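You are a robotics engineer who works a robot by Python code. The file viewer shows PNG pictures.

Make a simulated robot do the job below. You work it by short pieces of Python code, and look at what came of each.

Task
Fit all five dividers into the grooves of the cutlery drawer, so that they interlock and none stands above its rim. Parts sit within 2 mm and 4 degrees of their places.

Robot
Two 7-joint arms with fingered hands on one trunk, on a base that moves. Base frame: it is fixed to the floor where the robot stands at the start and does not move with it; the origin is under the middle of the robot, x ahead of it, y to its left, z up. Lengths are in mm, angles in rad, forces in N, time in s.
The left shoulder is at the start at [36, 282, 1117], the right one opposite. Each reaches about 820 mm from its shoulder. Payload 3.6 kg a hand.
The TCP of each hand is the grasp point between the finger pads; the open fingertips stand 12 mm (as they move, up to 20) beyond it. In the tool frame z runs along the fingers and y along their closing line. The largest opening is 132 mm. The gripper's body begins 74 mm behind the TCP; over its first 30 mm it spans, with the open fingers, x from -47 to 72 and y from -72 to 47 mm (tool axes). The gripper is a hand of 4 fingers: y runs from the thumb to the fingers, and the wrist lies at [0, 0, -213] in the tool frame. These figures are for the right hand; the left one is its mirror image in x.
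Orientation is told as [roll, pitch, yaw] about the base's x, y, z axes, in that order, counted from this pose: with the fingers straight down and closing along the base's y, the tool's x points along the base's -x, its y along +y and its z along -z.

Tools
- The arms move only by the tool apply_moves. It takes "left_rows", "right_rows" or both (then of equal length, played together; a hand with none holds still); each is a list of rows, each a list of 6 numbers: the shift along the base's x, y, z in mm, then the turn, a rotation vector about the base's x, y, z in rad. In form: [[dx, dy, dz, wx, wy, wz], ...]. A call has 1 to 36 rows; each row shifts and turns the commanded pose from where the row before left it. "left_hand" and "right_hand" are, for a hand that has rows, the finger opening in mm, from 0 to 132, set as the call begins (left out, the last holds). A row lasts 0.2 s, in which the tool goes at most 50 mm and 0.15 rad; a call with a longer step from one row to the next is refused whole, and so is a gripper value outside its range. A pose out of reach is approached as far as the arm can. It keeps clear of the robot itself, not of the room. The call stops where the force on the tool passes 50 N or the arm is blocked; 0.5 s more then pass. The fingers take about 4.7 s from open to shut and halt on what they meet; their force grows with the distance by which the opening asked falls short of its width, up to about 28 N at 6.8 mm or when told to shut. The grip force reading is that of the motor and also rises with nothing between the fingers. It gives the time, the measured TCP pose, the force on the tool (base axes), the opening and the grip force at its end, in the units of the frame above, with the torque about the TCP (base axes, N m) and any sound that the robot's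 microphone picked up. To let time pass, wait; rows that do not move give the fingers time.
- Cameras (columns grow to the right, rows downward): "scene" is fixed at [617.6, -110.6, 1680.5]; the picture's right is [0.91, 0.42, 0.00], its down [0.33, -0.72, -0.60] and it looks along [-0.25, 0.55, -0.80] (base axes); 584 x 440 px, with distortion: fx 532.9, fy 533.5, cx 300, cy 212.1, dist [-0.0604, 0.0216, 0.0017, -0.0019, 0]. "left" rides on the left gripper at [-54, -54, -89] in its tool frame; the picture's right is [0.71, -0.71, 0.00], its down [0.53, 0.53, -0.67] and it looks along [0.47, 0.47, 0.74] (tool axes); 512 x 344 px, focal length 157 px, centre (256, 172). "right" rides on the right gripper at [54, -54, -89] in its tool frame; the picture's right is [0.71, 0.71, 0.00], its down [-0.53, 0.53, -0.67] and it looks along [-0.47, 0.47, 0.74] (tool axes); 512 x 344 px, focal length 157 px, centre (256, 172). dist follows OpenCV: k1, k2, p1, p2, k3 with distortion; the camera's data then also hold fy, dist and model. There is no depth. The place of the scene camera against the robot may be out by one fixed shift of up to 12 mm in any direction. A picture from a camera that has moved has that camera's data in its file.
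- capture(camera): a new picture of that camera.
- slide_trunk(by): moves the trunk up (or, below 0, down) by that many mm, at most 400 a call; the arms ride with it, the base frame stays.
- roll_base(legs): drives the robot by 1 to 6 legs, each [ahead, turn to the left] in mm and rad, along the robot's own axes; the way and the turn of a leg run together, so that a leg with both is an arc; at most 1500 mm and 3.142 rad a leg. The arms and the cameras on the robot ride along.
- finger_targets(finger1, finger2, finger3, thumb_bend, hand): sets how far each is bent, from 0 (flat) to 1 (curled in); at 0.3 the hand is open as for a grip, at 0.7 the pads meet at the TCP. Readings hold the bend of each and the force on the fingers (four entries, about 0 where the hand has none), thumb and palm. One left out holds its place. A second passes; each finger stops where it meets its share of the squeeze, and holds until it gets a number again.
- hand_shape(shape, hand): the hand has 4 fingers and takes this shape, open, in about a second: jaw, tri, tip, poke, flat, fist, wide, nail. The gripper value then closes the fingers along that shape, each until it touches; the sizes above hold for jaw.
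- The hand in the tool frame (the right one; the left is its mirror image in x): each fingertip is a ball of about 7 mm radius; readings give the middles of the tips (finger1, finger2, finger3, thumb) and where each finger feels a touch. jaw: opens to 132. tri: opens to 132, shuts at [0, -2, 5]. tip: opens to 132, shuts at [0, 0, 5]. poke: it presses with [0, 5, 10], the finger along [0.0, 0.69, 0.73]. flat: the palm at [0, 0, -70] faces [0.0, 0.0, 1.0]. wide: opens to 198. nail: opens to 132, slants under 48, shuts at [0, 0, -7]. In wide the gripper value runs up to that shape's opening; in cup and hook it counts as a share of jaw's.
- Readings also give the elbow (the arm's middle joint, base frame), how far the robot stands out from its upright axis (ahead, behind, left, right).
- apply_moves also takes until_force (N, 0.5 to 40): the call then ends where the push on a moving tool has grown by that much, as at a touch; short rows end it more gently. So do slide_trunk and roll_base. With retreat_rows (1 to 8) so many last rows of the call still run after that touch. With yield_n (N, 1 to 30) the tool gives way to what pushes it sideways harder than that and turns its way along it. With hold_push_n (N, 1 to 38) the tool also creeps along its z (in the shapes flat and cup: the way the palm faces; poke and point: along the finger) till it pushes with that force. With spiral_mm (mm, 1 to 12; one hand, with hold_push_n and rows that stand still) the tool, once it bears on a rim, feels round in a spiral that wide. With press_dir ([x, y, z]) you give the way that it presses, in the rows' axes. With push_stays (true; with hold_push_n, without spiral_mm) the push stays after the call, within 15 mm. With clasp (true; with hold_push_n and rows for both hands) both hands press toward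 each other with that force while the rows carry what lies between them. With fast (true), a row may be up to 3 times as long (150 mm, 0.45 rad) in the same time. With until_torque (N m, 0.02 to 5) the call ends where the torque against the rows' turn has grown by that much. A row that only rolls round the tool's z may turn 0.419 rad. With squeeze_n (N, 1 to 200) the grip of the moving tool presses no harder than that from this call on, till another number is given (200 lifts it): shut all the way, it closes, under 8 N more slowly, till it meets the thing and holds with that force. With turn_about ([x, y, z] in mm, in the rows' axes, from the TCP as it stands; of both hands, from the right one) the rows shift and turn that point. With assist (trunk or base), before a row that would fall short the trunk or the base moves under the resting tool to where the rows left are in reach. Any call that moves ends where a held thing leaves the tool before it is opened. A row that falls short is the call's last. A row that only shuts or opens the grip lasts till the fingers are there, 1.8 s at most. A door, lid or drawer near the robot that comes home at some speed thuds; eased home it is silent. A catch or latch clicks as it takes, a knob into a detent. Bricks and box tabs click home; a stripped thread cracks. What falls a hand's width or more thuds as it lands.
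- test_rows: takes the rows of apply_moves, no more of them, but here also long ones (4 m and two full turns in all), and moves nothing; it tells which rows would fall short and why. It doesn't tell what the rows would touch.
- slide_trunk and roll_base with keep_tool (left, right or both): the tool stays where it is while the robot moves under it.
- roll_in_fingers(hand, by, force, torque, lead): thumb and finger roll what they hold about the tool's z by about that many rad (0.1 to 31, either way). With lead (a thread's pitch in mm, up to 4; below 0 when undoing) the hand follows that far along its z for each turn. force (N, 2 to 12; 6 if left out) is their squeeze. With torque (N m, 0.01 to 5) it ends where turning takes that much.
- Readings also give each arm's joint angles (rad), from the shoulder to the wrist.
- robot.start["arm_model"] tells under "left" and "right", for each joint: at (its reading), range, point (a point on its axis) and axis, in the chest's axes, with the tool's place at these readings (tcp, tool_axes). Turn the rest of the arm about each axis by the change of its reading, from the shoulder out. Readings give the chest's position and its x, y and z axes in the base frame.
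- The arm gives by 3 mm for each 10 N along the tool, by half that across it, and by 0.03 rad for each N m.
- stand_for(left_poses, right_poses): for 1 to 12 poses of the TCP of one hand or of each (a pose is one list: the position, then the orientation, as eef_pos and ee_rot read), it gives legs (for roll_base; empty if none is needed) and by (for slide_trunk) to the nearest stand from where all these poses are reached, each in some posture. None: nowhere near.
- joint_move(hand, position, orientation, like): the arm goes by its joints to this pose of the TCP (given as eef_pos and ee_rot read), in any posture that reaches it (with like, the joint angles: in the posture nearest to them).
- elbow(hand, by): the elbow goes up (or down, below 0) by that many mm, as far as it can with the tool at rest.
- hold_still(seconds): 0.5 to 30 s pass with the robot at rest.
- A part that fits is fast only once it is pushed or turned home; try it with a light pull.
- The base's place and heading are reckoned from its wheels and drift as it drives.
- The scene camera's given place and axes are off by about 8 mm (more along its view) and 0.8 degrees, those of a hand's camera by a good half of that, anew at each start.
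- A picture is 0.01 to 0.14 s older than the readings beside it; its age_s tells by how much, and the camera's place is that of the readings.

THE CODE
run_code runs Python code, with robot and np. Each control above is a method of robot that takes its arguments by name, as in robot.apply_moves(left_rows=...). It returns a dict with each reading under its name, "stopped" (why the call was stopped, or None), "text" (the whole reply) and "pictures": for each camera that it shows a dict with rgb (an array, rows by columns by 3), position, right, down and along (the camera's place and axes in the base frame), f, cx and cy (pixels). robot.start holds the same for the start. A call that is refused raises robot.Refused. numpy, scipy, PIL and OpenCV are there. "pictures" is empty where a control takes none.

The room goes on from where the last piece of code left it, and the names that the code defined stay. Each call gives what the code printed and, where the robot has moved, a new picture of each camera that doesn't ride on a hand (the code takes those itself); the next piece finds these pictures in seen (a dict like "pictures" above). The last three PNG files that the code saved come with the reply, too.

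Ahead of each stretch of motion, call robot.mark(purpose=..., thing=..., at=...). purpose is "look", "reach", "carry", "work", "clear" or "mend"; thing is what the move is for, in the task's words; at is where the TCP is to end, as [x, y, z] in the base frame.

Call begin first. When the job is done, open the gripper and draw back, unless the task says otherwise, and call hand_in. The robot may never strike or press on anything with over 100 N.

Request:
begin()

```text
The code runs in /workdir/runs/start0.
time_s: 0.0
left_eef_pos: [274.4, 401.2, 1160.0]
left_ee_rot: [-0.002, 0.0, 0.0]
left_wrist_force: [-0.3, -0.2, -0.6]
left_wrist_torque: [0.0, 0.0, -0.04]
left_width: 132.1
left_gripper_force: 0.1
left_shape: jaw
left_bend: [0.3, 0.3, 0.3, 0.3]
left_finger forces: [0.1, 0.1, 0.1, 0.0, 0.1, 0.1]
left_fingertips: [[-73.0, 0.2, 5.4], [0.5, 73.7, 6.0], [73.2, -0.2, 4.9], [0.4, -72.7, 4.7]]
left_joint angles: [0.365, 2.08, 0.276, 2.016, -0.829, 1.833, -0.922]
left_elbow: [42.5, 548.2, 1280.7]
right_eef_pos: [288.8, 13.0, 1088.0]
right_ee_rot: [0.001, -0.001, 0.001]
right_wrist_force: [-0.4, -0.2, -1.6]
right_wrist_torque: [-0.03, 0.04, 0.01]
right_width: 131.9
right_gripper_force: 0.1
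right_shape: jaw
right_bend: [0.3, 0.3, 0.3, 0.3]
right_finger forces: [0.0, 0.0, 0.0, 0.0, 0.0, 0.1]
right_fingertips: [[72.1, 0.1, 5.2], [0.5, 71.7, 4.7], [-72.2, -0.2, 5.3], [-0.3, -73.8, 4.8]]
right_joint angles: [1.815, 0.405, -0.93, 1.847, 1.892, -1.841, 0.33]
right_elbow: [355.0, -258.3, 1219.8]
trunk travel left (down, up): [-392.0, 284.0]
robot x, y, heading: [0.7, 0.7, 0.005]
stands out: [420.0, 250.0, 627.0, 345.0]
chest position: [9.1, -0.9, 1114.6]
chest axes: [[0.9991, 0.0, -0.042], [0.0, 1.0, -0.0001], [0.042, 0.0001, 0.9991]]
at 0 s; pictures: scene
```

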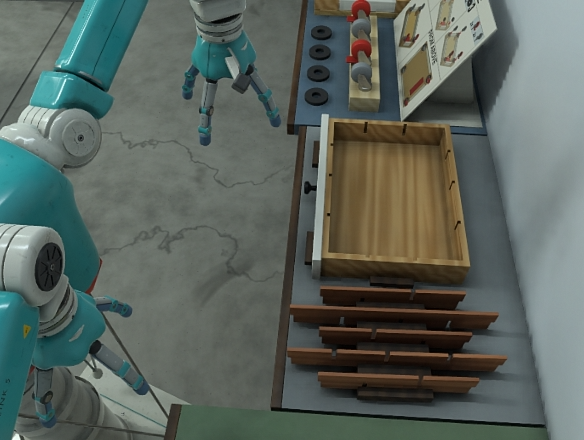

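```python
import cv2, json
from PIL import Image
print(robot.start.keys())
p=robot.start['pictures']['scene']
print({k:v for k,v in p.items() if k!='rgb'})
print(robot.start['arm_model'])
def save(a,name,s=1,box=None):
    if box: a=a[box[1]:box[3],box[0]:box[2]]
    if s!=1: a=cv2.resize(a,None,fx=s,fy=s,interpolation=cv2.INTER_CUBIC)
    Image.fromarray(np.clip(a,0,255).astype(np.uint8)).save(name)
save(p['rgb'],'a.png',4,(270,90,530,420))
r=robot.capture(camera='left');L0=r['pictures']['left'];save(L0['rgb'],'l.png',2)
r=robot.capture(camera='right');R0=r['pictures']['right'];save(R0['rgb'],'r.png',2)
print({k:v for k,v in R0.items() if k!='rgb'})
```

```text
dict_keys(['stopped', 'text', 'time_s', 'left_eef_pos', 'left_ee_rot', 'left_wrist_force', 'left_wrist_torque', 'left_width', 'left_gripper_force', 'left_shape', 'left_bend', 'left_finger forces', 'left_fingertips', 'left_joint angles', 'left_elbow', 'right_eef_pos', 'right_ee_rot', 'right_wrist_force', 'right_wrist_torque', 'right_width', 'right_gripper_force', 'right_shape', 'right_bend', 'right_finger forces', 'right_fingertips', 'right_joint angles', 'right_elbow', 'trunk travel left (down, up)', 'robot x, y, heading', 'stands out', 'chest position', 'chest axes', 'pictures', 'arm_model'])
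{'position': array([ 617.6, -110.6, 1680.5]), 'right': array([0.9083, 0.4183, 0.    ]), 'down': array([ 0.3331, -0.7233, -0.6049]), 'along': array([-0.253 ,  0.5494, -0.7963]), 'f': 532.9, 'cx': 300.0, 'cy': 212.1, 'fy': 533.5, 'dist': array([-0.0604,  0.0216,  0.0017, -0.0019,  0.    ]), 'model': 'radial', 'age_s': 0.085}
{'left': {'at': [0.36425, 2.08096, 0.27559, 2.01655, -0.82851, 1.8319, -0.92118], 'range': [[-1.15192, 2.96706], [-0.40143, 2.56563], [-2.56563, 2.56563], [0.03491, 2.51327], [-2.86234, 2.86234], [-2.00713, 2.00713], [-3.00197, 3.00197]], 'point': [[19.2, 214.5, 1.5], [26.4, 282.2, 2.8], [19.4, 364.2, 47.2], [26.5, 549.0, 167.0], [104.5, 515.3, 213.2], [252.9, 400.8, 270.0], [255.2, 400.8, 215.1]], 'axis': [[0.0002, -0.9553, -0.2956], [0.9342, -0.1053, 0.3409], [0.0746, -0.8767, -0.4752], [0.5899, 0.423, -0.6878], [-0.7576, 0.5847, -0.2902], [0.6046, 0.7961, 0.0255], [-0.042, -0.0001, 0.9991]], 'slides': [False, False, False, False, False, False, False], 'tcp': [261.8, 400.8, 57.3], 'tool_axes': [[-0.9991, 0.0003, -0.042], [0.0003, 1.0, 0.0001], [0.042, 0.0001, -0.9991]]}, 'right': {'at': [1.81479, 0.40492, -0.93078, 1.84691, 1.89246, -1.84045, 0.32969], 'range': [[-1.15192, 2.96706], [-0.40143, 2.56563], [-2.56563, 2.56563], [0.03491, 2.51327], [-2.86234, 2.86234], [-2.00713, 2.00713], [-3.00197, 3.00197]], 'point': [[19.2, -214.6, 1.5], [38.7, -275.3, 25.3], [129.0, -278.0, 49.8], [337.9, -257.0, 116.6], [334.6, -166.3, 150.0], [271.2, 12.2, 199.6], [273.5, 12.2, 144.6]], 'axis': [[-0.0002, -0.9554, 0.2955], [0.2422, -0.2867, -0.9269], [0.9649, -0.0291, 0.2612], [-0.2551, -0.3418, 0.9045], [-0.3237, 0.9117, 0.2533], [0.9451, 0.3245, 0.0397], [0.0419, 0.0002, -0.9991]], 'slides': [False, False, False, False, False, False, False], 'tcp': [280.2, 12.3,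 -13.1], 'tool_axes': [[-0.9991, -0.0009, -0.0419], [-0.0009, 1.0, 0.0001], [0.0419, 0.0002, -0.9991]]}}
{'position': array([ 236.5,  -42.2, 1178.2]), 'right': array([-0.7077,  0.7065,  0.0011]), 'down': array([0.5266, 0.5264, 0.6675]), 'along': array([ 0.471 ,  0.473 , -0.7446]), 'f': 157.1, 'cx': 256.0, 'cy': 172.0, 'age_s': 0.081}
at 0 s; pictures: a.png, l.png, r.png
```

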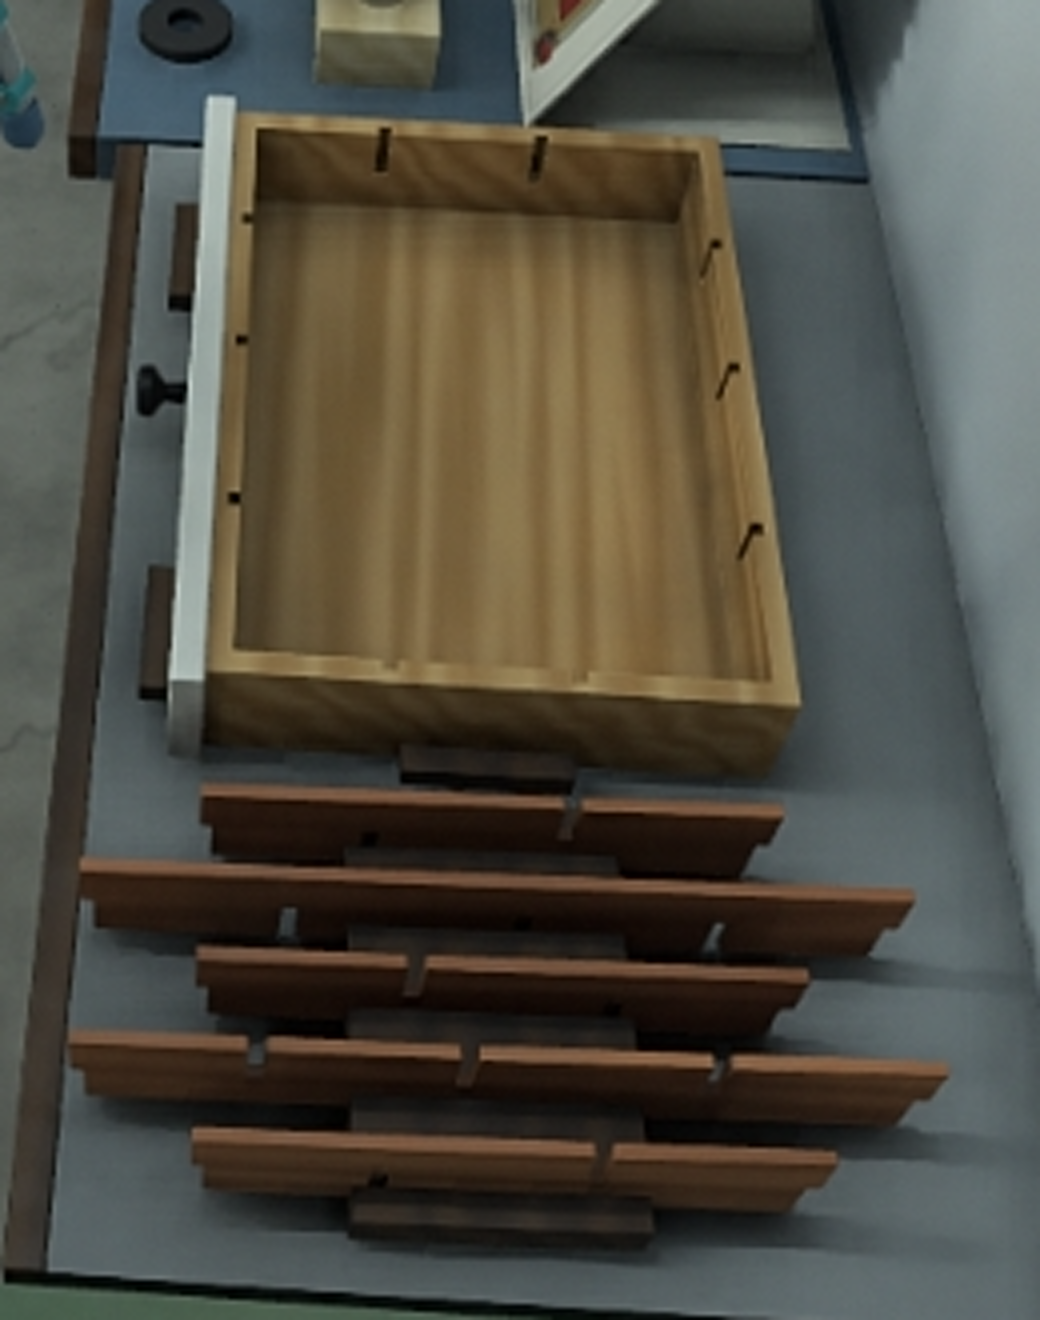

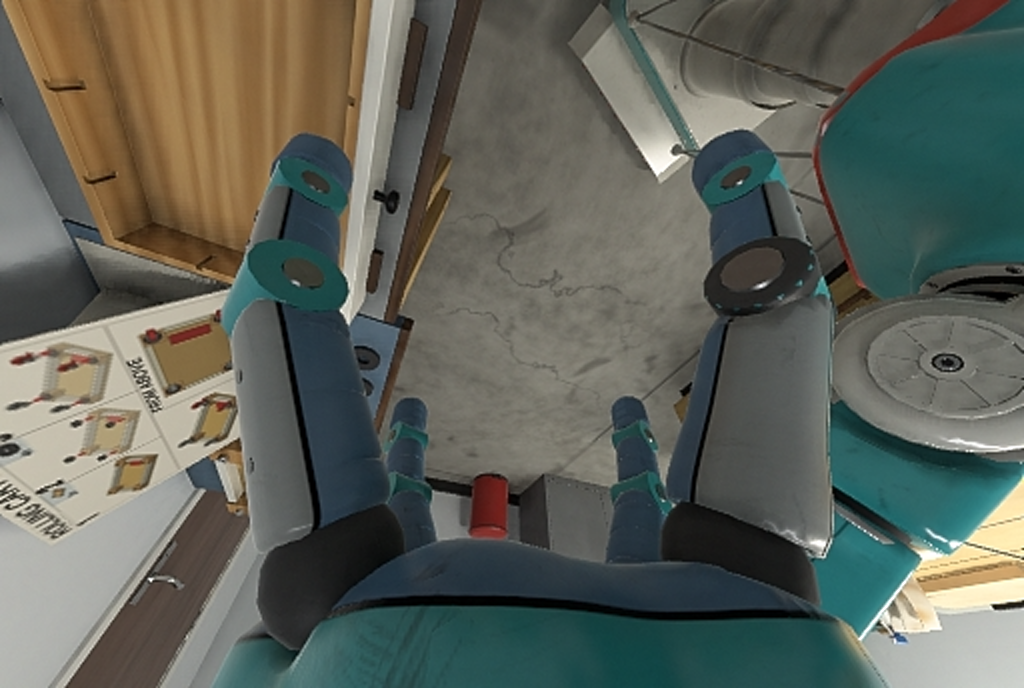

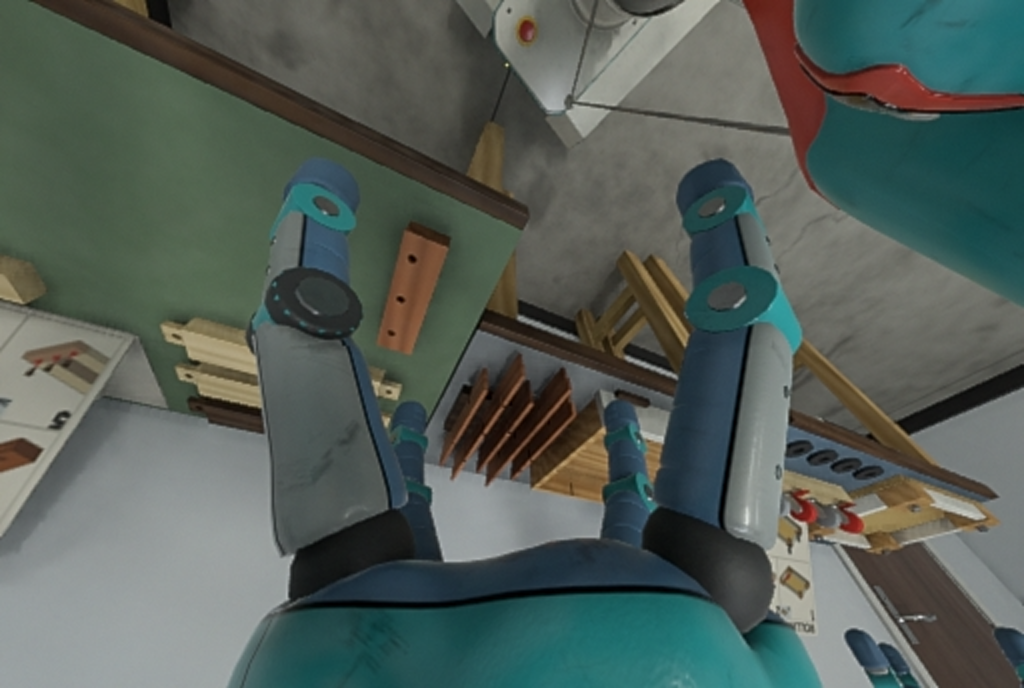

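```python
from scipy.spatial.transform import Rotation as Rot
from scipy.optimize import least_squares
def cap(cam,n=6):
    ps=[robot.capture(camera=cam)['pictures'][cam] for i in range(n)]
    q=dict(ps[-1]); q['rgb']=np.mean([x['rgb'].astype(np.float32) for x in ps],0); return q
def proj(c,P):
    P=np.atleast_2d(np.array(P,float))-c['position']
    x=P@c['right'];y=P@c['down'];z=P@c['along'];x=x/z;y=y/z
    if 'dist' in c:
        k1,k2,p1,p2,k3=c['dist'];r2=x*x+y*y;f=1+k1*r2+k2*r2*r2+k3*r2**3
        x,y=x*f+2*p1*x*y+p2*(r2+2*x*x),y*f+p1*(r2+2*y*y)+2*p2*x*y
    return np.c_[c['f']*x+c['cx'],c.get('fy',c['f'])*y+c['cy']]
def ray(c,uv):
    K=np.array([[c['f'],0,c['cx']],[0,c.get('fy',c['f']),c['cy']],[0,0,1]])
    xy=cv2.undistortPoints(np.array(uv,float).reshape(-1,1,2),K,np.array(c.get('dist',np.zeros(5)),float)).reshape(2)
    d=xy[0]*c['right']+xy[1]*c['down']+c['along'];return d/np.linalg.norm(d)
def atz(c,uv,z):
    d=ray(c,uv);return c['position']+d*(z-c['position'][2])/d[2]
def tri(obs):
    A=np.zeros((3,3));b=np.zeros(3)
    for c,uv in obs:
        d=ray(c,uv);M=np.eye(3)-np.outer(d,d);A+=M;b+=M@c['position']
    P=np.linalg.solve(A,b);return P,[np.round(proj(c,P)[0]-uv,1) for c,uv in obs]
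def zoom(c,box,s,name,gam=1.0,pts=None,step=10,lines=None):
    a=c['rgb'][box[1]:box[3],box[0]:box[2]].astype(np.float32)
    a=cv2.resize(a,None,fx=s,fy=s,interpolation=cv2.INTER_CUBIC)
    a=(np.clip(a/255,0,1)**gam*255).astype(np.uint8).copy()
    T=lambda u,v:(int(round((u-box[0]+.5)*s-.5)),int(round((v-box[1]+.5)*s-.5)))
    for u in range((box[0]+step-1)//step*step,box[2],step):
        x=T(u,0)[0];cv2.line(a,(x,0),(x,8),(255,255,0),1);cv2.putText(a,str(u),(x-12,20),0,.38,(255,255,0),1)
    for v in range((box[1]+step-1)//step*step,box[3],step):
        y=T(0,v)[1];cv2.line(a,(0,y),(8,y),(255,255,0),1);cv2.putText(a,str(v),(10,y+4),0,.38,(255,255,0),1)
    if pts is not None:
        for u,v in pts: cv2.circle(a,T(u,v),2,(0,255,0),-1)
    if lines is not None:
        for l in lines:
            for i in range(len(l)-1): cv2.line(a,T(*l[i]),T(*l[i+1]),(0,255,255),1,cv2.LINE_AA)
    Image.fromarray(a).save(name)
S0=cap('scene',16);L0=cap('left',8);R0=cap('right',8)
zoom(S0,(280,275,400,410),9,'a.png',.7)
zoom(S0,(395,275,515,410),9,'b.png',.7)
zoom(S0,(300,108,480,290),6,'c.png',.8)
```

```text
at 0 s; pictures: a.png, b.png, c.png
```

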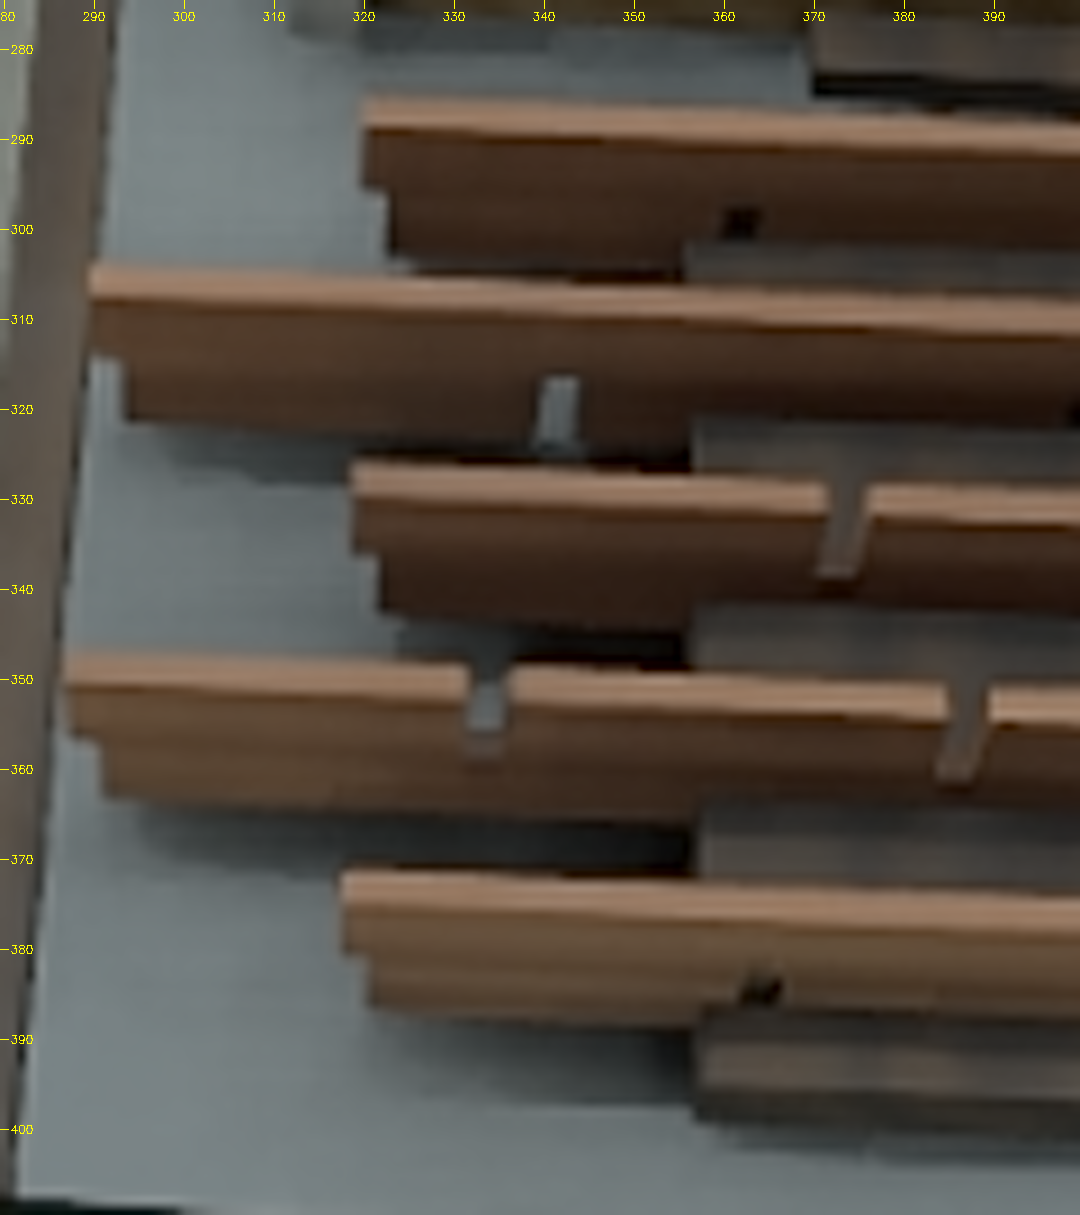

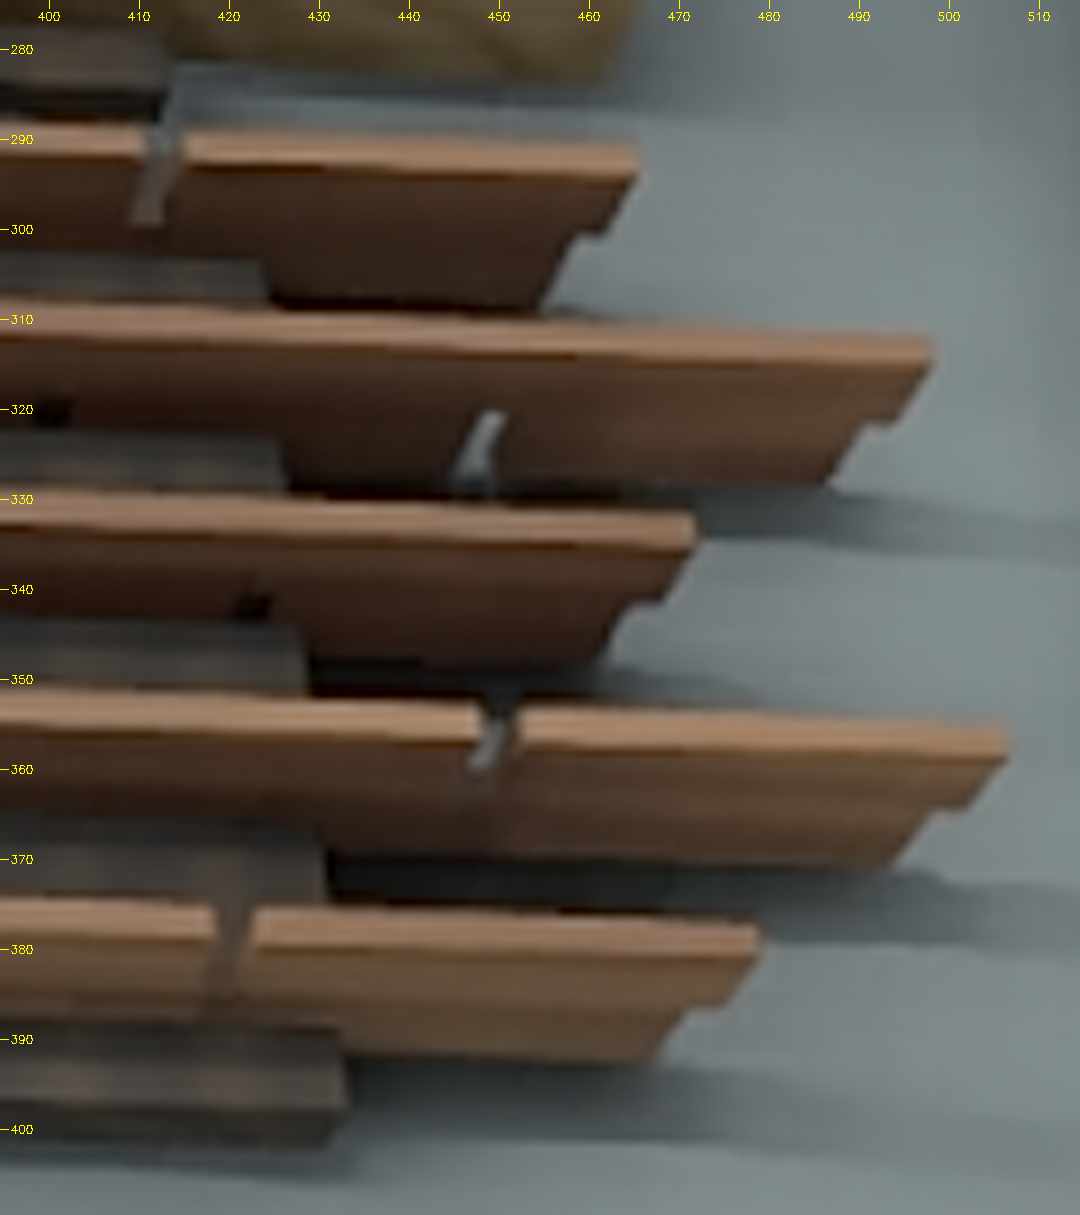

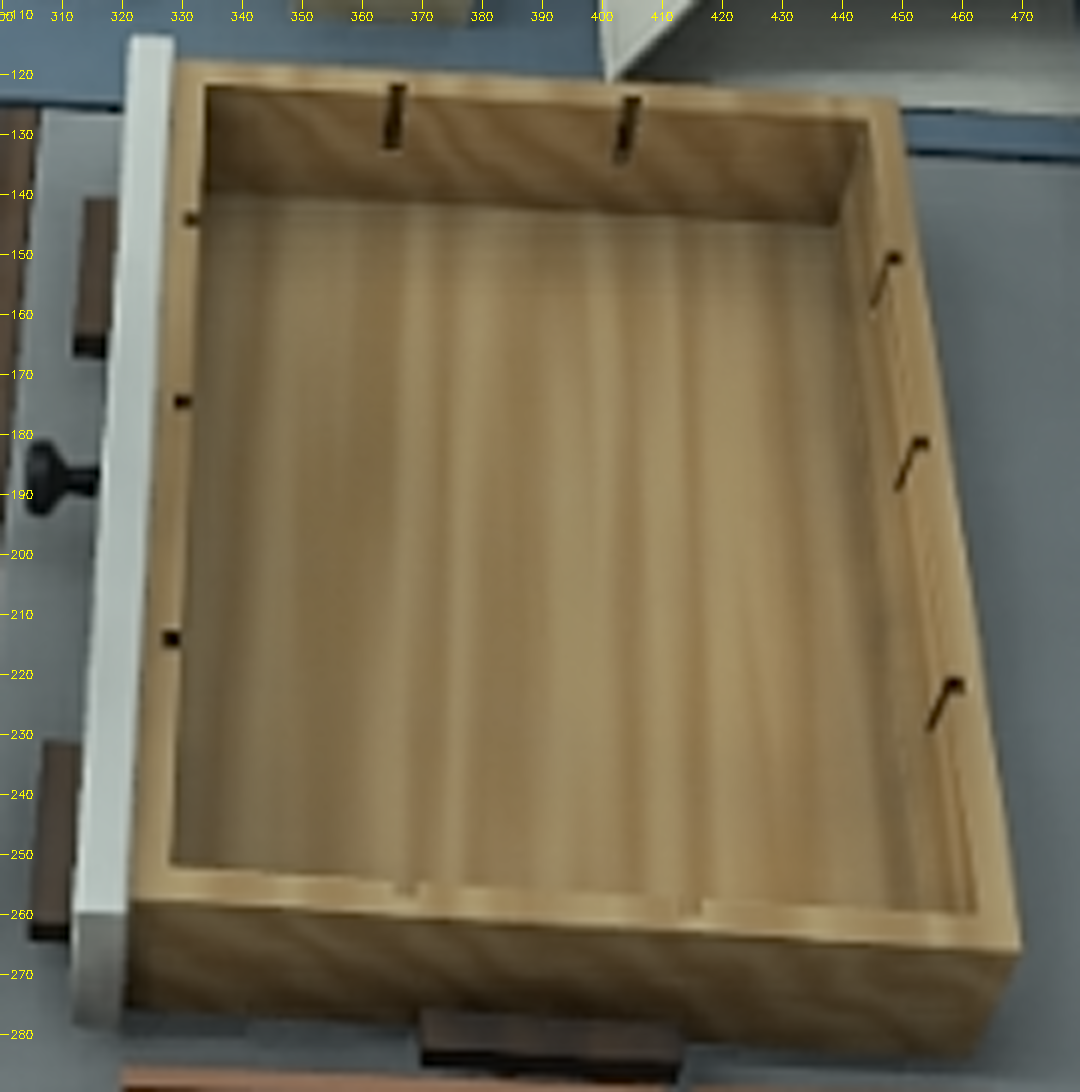

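```python
zoom(L0,(0,0,230,180),5,'a.png',.8)
zoom(R0,(205,150,345,260),8,'b.png',.7)
```

```text
at 0 s; pictures: a.png, b.png
```

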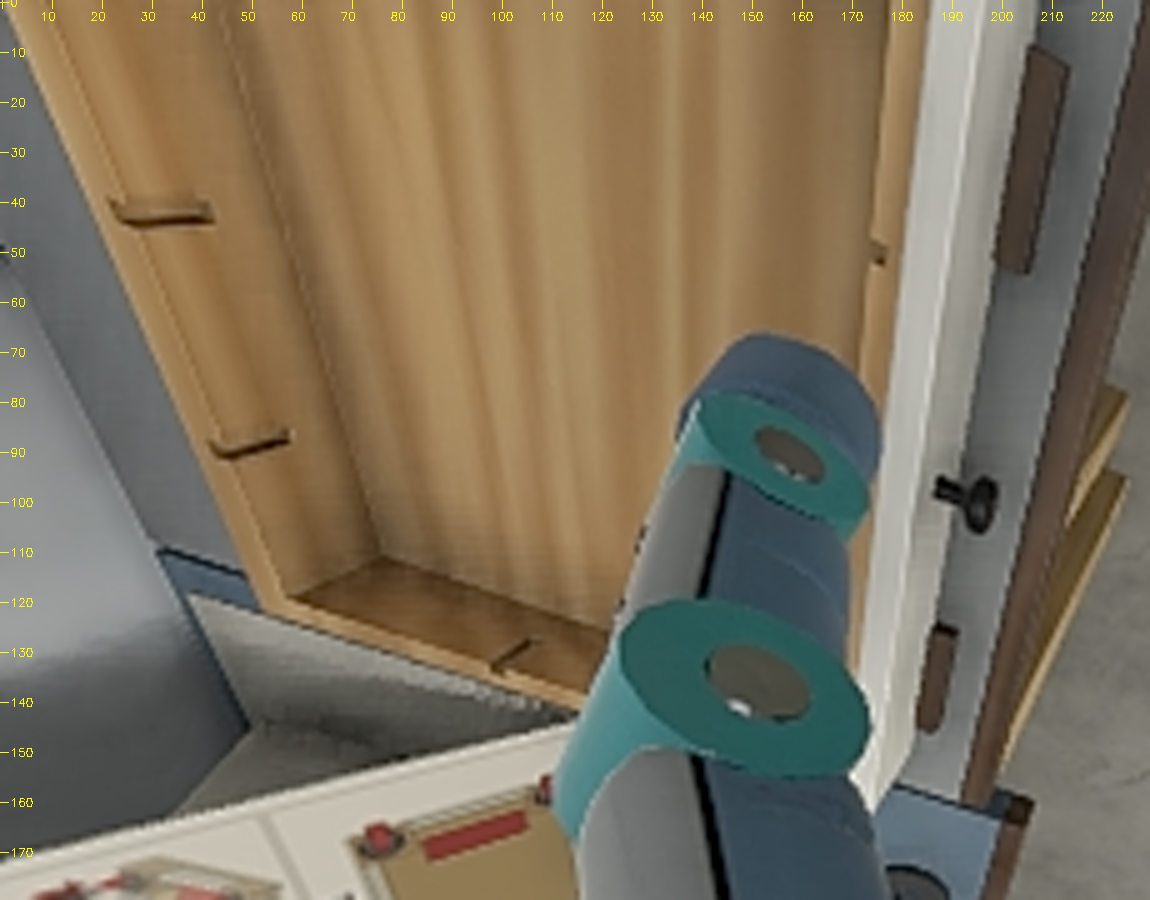

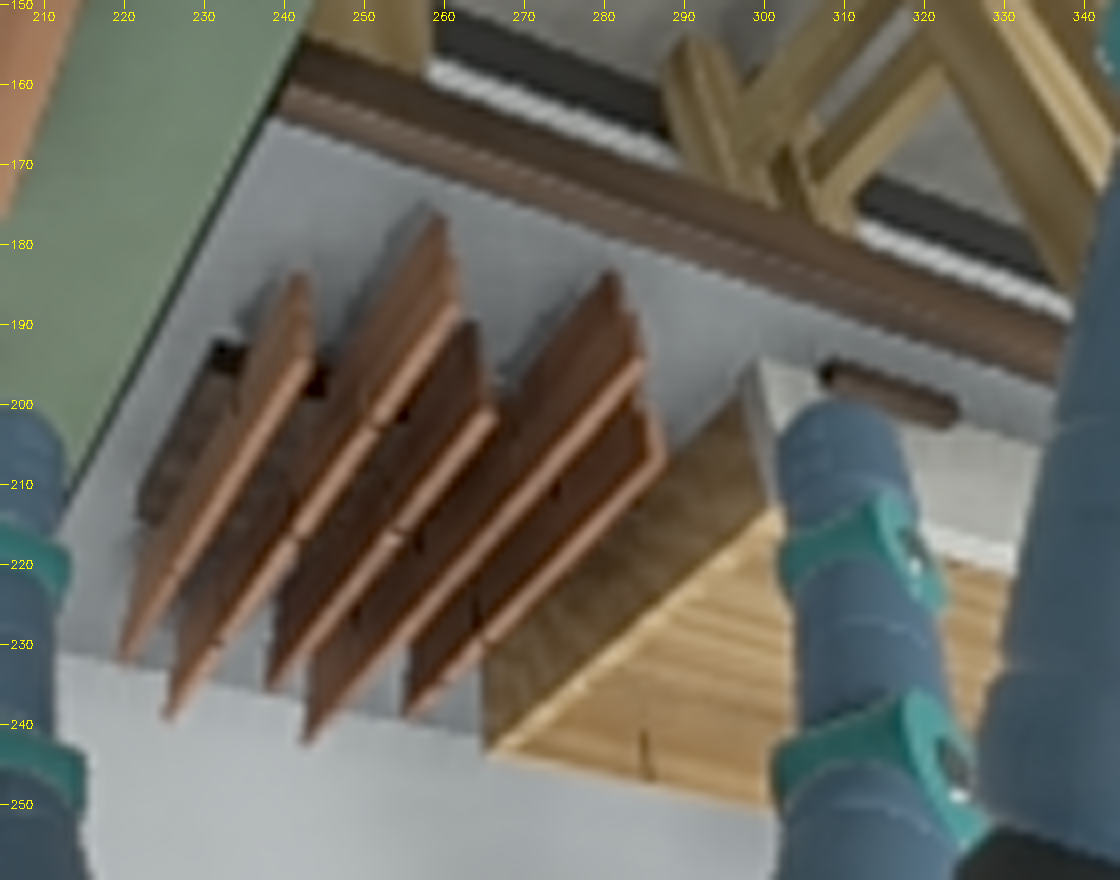

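```python
np.set_printoptions(precision=2,suppress=True,linewidth=160)
O={'far right inner':[(S0,(444.3,128)),(L0,(57,119))],
'far right floor':[(S0,(439,145)),(L0,(76.5,111.3))],
'gR far':[(S0,(448.7,150.5)),(L0,(43.5,89))],
'gR mid':[(S0,(453,181.5)),(L0,(24,41.5))],
'gL near':[(S0,(328.2,214)),(L0,(175.3,50))],
'knob':[(S0,(306.5,187)),(L0,(196,100.3))],
'near right outer':[(S0,(469.8,266)),(R0,(265,243.5))],
'd1L':[(S0,(320,287)),(R0,(287,206.7))],'d1R':[(S0,(465.3,292.3)),(R0,(255.3,239))],
'd2L':[(S0,(289.7,305.7)),(R0,(284.3,194.7))],'d2R':[(S0,(498.2,313.6)),(R0,(242.7,242.5))],
'd3L':[(S0,(318.8,327.6)),(R0,(265.7,200.7))],'d3R':[(S0,(471.8,333.5)),(R0,(238.2,236))],
'd4L':[(S0,(286.8,349)),(R0,(261.3,188))],'d4R':[(S0,(506.8,357.2)),(R0,(225.3,239.5))],
'd5L':[(S0,(317.6,373.2)),(R0,(242.7,194.3))],'d5R':[(S0,(479,379)),(R0,(220,232.5))]}
for k,o in O.items(): print(k,*tri(o))
```

```text
far right inner [550.62 783.15 885.74] [array([ 0.7, -3.1]), array([ 1.8, -2.4])]
far right floor [550.09 786.42 830.78] [array([ 1. , -3.1]), array([ 1.9, -2.1])]
gR far [577.44 720.28 885.63] [array([ 0.9, -2.6]), array([ 2.1, -2. ])]
gR mid [608.   643.32 883.38] [array([ 1.3, -2.8]), array([ 3. , -2.1])]
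gL near [413.65 470.28 872.27] [array([ 2.1, -1.5]), array([ 2.6, -0.5])]
knob [338.96 536.88 842.88] [array([ 2.1, -1.5]), array([ 2.2, -0.5])]
near right outer [684.21 458.48 883.47] [array([-0.2, -1. ]), array([-0.4, -0.2])]
d1L [459.11 313.38 882.32] [array([-0.5, -2.5]), array([-1.3, -0.7])]
d1R [690.4  406.58 879.17] [array([-0.2, -1.1]), array([-0.4, -0.2])]
d2L [427.82 259.26 884.13] [array([-0.4, -2.7]), array([-1.4, -0.7])]
d2R [750.95 390.55 879.31] [array([-0.2, -1.4]), array([-0.5, -0.3])]
d3L [487.18 245.24 880.52] [array([-0.2, -2.8]), array([-1.3, -0.8])]
d3R [718.8  337.22 879.96] [array([-0.1, -1.7]), array([-0.6, -0.4])]
d4L [455.74 191.11 882.85] [array([ 0. , -3.9]), array([-1.9, -1.1])]
d4R [780.21 320.29 879.72] [array([-0.1, -1.5]), array([-0.5, -0.3])]
d5L [515.89 176.58 878.42] [array([ 0.2, -3.7]), array([-1.6, -1. ])]
d5R [747.81 268.48 879.3 ] [array([-0. , -2.2]), array([-0.7, -0.5])]
at 0 s; pictures: none, as the robot has not moved
```

```python
Z=880
D={'iFL':(334,121.7),'iFR':(444.3,128),'iNL':(328.2,252),'iNR':(462.3,260),
'gF1':(366,122.6),'gF2':(405.2,124.7),'gN1':(367.5,255.6),'gN2':(414.7,258.5),
'gL3':(331.7,144.2),'gL2':(330.2,174.5),'gL1':(328.2,214),'gR3':(448.7,150.5),'gR2':(453,181.5),'gR1':(458.7,221.7),'oNR':(469.8,266),'oFR':(449.3,124.3),'oNL':(321.5,257.3),'oFL':(328.8,117.6)}
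W={k:atz(S0,v,Z) for k,v in D.items()}
ev=(W['iFL']-W['iNL']+W['iFR']-W['iNR']);ev/=np.linalg.norm(ev);eu=np.array([ev[1],-ev[0],0]);print(np.degrees(np.arctan2(eu[1],eu[0])))
C=np.mean([W[k] for k in ['iFL','iFR','iNL','iNR']],0);print(C)
for k,P in W.items(): print(k,P,round((P-C)@eu,1),round((P-C)@ev,1))
dv={1:[(320,287),(412.8,290.4),(465.3,292.3)],2:[(289.7,305.7),(498.2,313.6)],3:[(318.8,327.6),(373.6,329.7),(471.8,333.5)],4:[(286.8,349),(333.8,350.2),(387.2,352.4),(450.2,354.9),(506.8,357.2)],5:[(317.6,373.2),(420.5,377),(479,379)]}
bs={1:[(362,298)],2:[(341.8,316.5),(400.3,319),(448.8,320.3)],3:[(422.5,340.5)],5:[(364.2,383)]}
for k,l in dv.items():
    P=[atz(S0,v,Z) for v in l];c=(P[0]+P[-1])/2;e=P[-1]-P[0];L=np.linalg.norm(e);e/=L
    n=np.array([-e[1],e[0],0]);b=[]
    for uv in bs.get(k,[]):
        d=ray(S0,uv);t=((c-3*n-S0['position'])@n)/(d@n);Q=S0['position']+t*d;b.append((round((Q-c)@e,1),round(Q[2],1)))
    print(k,c,round(L,1),round(np.degrees(np.arctan2(e[1],e[0])),2),'uv',round((c-C)@eu,1),round((c-C)@ev,1),[round((p-c)@e,1) for p in P[1:-1]],b)
    if k==4:
        for uv in [(502,364.5),(498,364.5),(493.5,371.3),(291,363.3),(290.7,357),(287.5,356.5)]:
            d=ray(S0,uv);t=((c-3*n-S0['position'])@n)/(d@n);Q=S0['position']+t*d;print('   ',(round((Q-c)@e,1),round(Q[2],1)))
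for nm,uv in {'table edge near':(271,408),'table edge far':(300,126),'green corner':(171,404),'green':(165,438),'wall':(487,135),'wall2':(540,425)}.items(): print(nm,atz(S0,uv,820))
```

```text
20.718082082397277
[498.77 580.81 880.  ]
iFL [327.35 696.43 880.  ] -119.4 168.8
iFR [551.28 779.6  880.  ] 119.4 167.4
iNL [446.4 381.6 880. ] -119.5 -167.8
iNR [670.06 465.63 880.  ] 119.5 -168.3
gF1 [391.51 723.18 880.  ] -50.0 171.1
gF2 [471.05 753.16 880.  ] 35.0 171.0
gN1 [512.97 403.81 880.  ] -49.3 -170.6
gN2 [591.56 433.16 880.  ] 34.5 -170.9
gL3 [348.98 631.4  880.  ] -122.2 100.3
gL2 [378.64 552.4  880.  ] -122.4 15.9
gL1 [413.35 459.83 880.  ] -122.7 -82.9
gR3 [577.44 717.84 880.  ] 122.1 100.3
gR2 [607.43 638.28 880.  ] 122.0 15.3
gR1 [642.75 545.79 880.  ] 122.3 -83.7
oNR [685.38 458.96 880.  ] 131.4 -180.0
oFR [558.2  795.59 880.  ] 131.6 179.9
oNL [439.95 366.36 880.  ] -130.9 -179.8
oFL [312.07 703.64 880.  ] -131.2 180.9
1 [576.21 357.26 880.  ] 248.1 22.18 uv -6.7 -236.5 [np.float64(34.2)] [(np.float64(-49.9), np.float64(852.1))]
2 [590.6  322.26 880.  ] 347.7 22.09 uv -5.6 -274.3 [] [(np.float64(-85.4), np.float64(854.0)), (np.float64(14.2), np.float64(853.1)), (np.float64(96.4), np.float64(854.9))]
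3 [604.58 287.63 880.  ] 248.6 22.05 uv -4.8 -311.7 [np.float64(-35.4)] [(np.float64(48.8), np.float64(852.6))]
4 [619.43 251.92 880.  ] 348.5 22.14 uv -3.5 -350.3 [np.float64(-99.9), np.float64(-15.5), np.float64(84.3)] []
    (np.float64(173.2), np.float64(856.9))
    (np.float64(166.8), np.float64(856.4))
    (np.float64(168.3), np.float64(826.5))
    (np.float64(-168.1), np.float64(828.2))
    (np.float64(-168.2), np.float64(855.3))
    (np.float64(-173.4), np.float64(856.8))
5 [633.38 217.6  880.  ] 248.9 22.22 uv -2.6 -387.3 [np.float64(34.0)] [(np.float64(-50.2), np.float64(853.3))]
table edge near [466.15 108.32 820.  ]
table edge far [239.56 710.46 820.  ]
green corner [317.91  46.35 820.  ]
green [338.04  -2.14 820.  ]
wall [642.61 866.37 820.  ]
wall2 [865.74 259.17 820.  ]
at 0 s; pictures: none, as the robot has not moved
```

```python
a=np.radians
def DP(u,v,z): 
    P=C+u*eu+v*ev;return [P[0],P[1],z]
poses=[[619,252,870,0,0,a(22)],DP(-50,0,870)+[0,0,a(-69.3)],[633,218,870,0,0,a(22)],[633,218,960,0,0,a(22)],DP(0,100,870)+[0,0,a(20.7)],DP(0,15,870)+[0,0,a(-159.3)],DP(35,0,870)+[0,0,a(110.7)],[604,288,870,0,0,a(-158)]]
print(robot.stand_for(left_poses=poses)['text'])
p0=np.array(robot.start['left_eef_pos'])
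for q in poses:
    y=q[5] if q[5]>-2 else q[5]+2*np.pi
    d=(np.array(q[:3])-p0)/2
    print(robot.test_rows(left_rows=[list(d)+[0,0,y/2]]*2)['text'])
zoom(R0,(200,0,360,180),6,'a.png',.7)
zoom(L0,(200,0,460,170),4,'b.png',.7)
zoom(S0,(0,300,300,440),4,'c.png',.7)
```

```text
legs: [[0.0, 0.785], [106.1, 0.0], [0.0, -1.047]]
by: 0.0
left hand would fall short: row 2 (row 2: joint 1, 2 at its end (1 is at the shoulder); short by 214.0 mm and 0.175 rad; another posture of the arm reaches the last pose; with assist the robot looks for a place from which the rows are in reach)
left fingertips at the last pose, as now bent (base frame): [[686.0, 279.0, 866.0], [591.0, 319.0, 866.0], [550.0, 224.0, 866.0], [645.0, 184.0, 866.0]]
left hand would fall short: row 2 (row 2: joint 1, 2, 7 at its end (1 is at the shoulder); short by 6.0 mm and 0.017 rad; another posture of the arm reaches the last pose; with assist the robot looks for a place from which the rows are in reach)
left fingertips at the last pose, as now bent (base frame): [[477.0, 495.0, 866.0], [519.0, 589.0, 866.0], [425.0, 631.0, 866.0], [383.0, 537.0, 866.0]]
left hand would fall short: row 2 (row 2: joint 1, 2 at its end (1 is at the shoulder); short by 243.0 mm and 0.192 rad; another posture of the arm reaches the last pose; with assist the robot looks for a place from which the rows are in reach)
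left fingertips at the last pose, as now bent (base frame): [[700.0, 245.0, 866.0], [605.0, 285.0, 866.0], [564.0, 190.0, 866.0], [659.0, 150.0, 866.0]]
left hand would fall short: row 2 (row 2: joint 1, 2 at its end (1 is at the shoulder); short by 215.0 mm and 0.192 rad; another posture of the arm reaches the last pose; with assist the robot looks for a place from which the rows are in reach)
left fingertips at the last pose, as now bent (base frame): [[700.0, 245.0, 956.0], [605.0, 285.0, 956.0], [564.0, 190.0, 956.0], [659.0, 150.0, 956.0]]
every row is in reach
left fingertips at the last pose, as now bent (base frame): [[531.0, 700.0, 866.0], [437.0, 742.0, 866.0], [394.0, 648.0, 866.0], [488.0, 606.0, 866.0]]
left hand would fall short: row 2 (row 2: joint 1, 2 at its end (1 is at the shoulder); short by 52.0 mm and 0.436 rad; another posture of the arm reaches the last pose; with assist the robot looks for a place from which the rows are in reach)
left fingertips at the last pose, as now bent (base frame): [[424.0, 569.0, 866.0], [518.0, 526.0, 866.0], [561.0, 620.0, 866.0], [467.0, 663.0, 866.0]]
left hand would fall short: row 2 (row 2: joint 1, 2 at its end (1 is at the shoulder); short by 87.0 mm and 0.384 rad; another posture of the arm reaches the last pose; with assist the robot looks for a place from which the rows are in reach)
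left fingertips at the last pose, as now bent (base frame): [[505.0, 661.0, 866.0], [462.0, 567.0, 866.0], [556.0, 525.0, 866.0], [599.0, 619.0, 866.0]]
left hand would fall short: row 2 (row 2: joint 1, 2 at its end (1 is at the shoulder); short by 181.0 mm and 1.414 rad; another posture of the arm reaches the last pose; with assist the robot looks for a place from which the rows are in reach)
left fingertips at the last pose, as now bent (base frame): [[535.0, 260.0, 866.0], [630.0, 220.0, 866.0], [671.0, 315.0, 866.0], [576.0, 355.0, 866.0]]
at 0 s; pictures: scene, a.png, b.png, c.png
```

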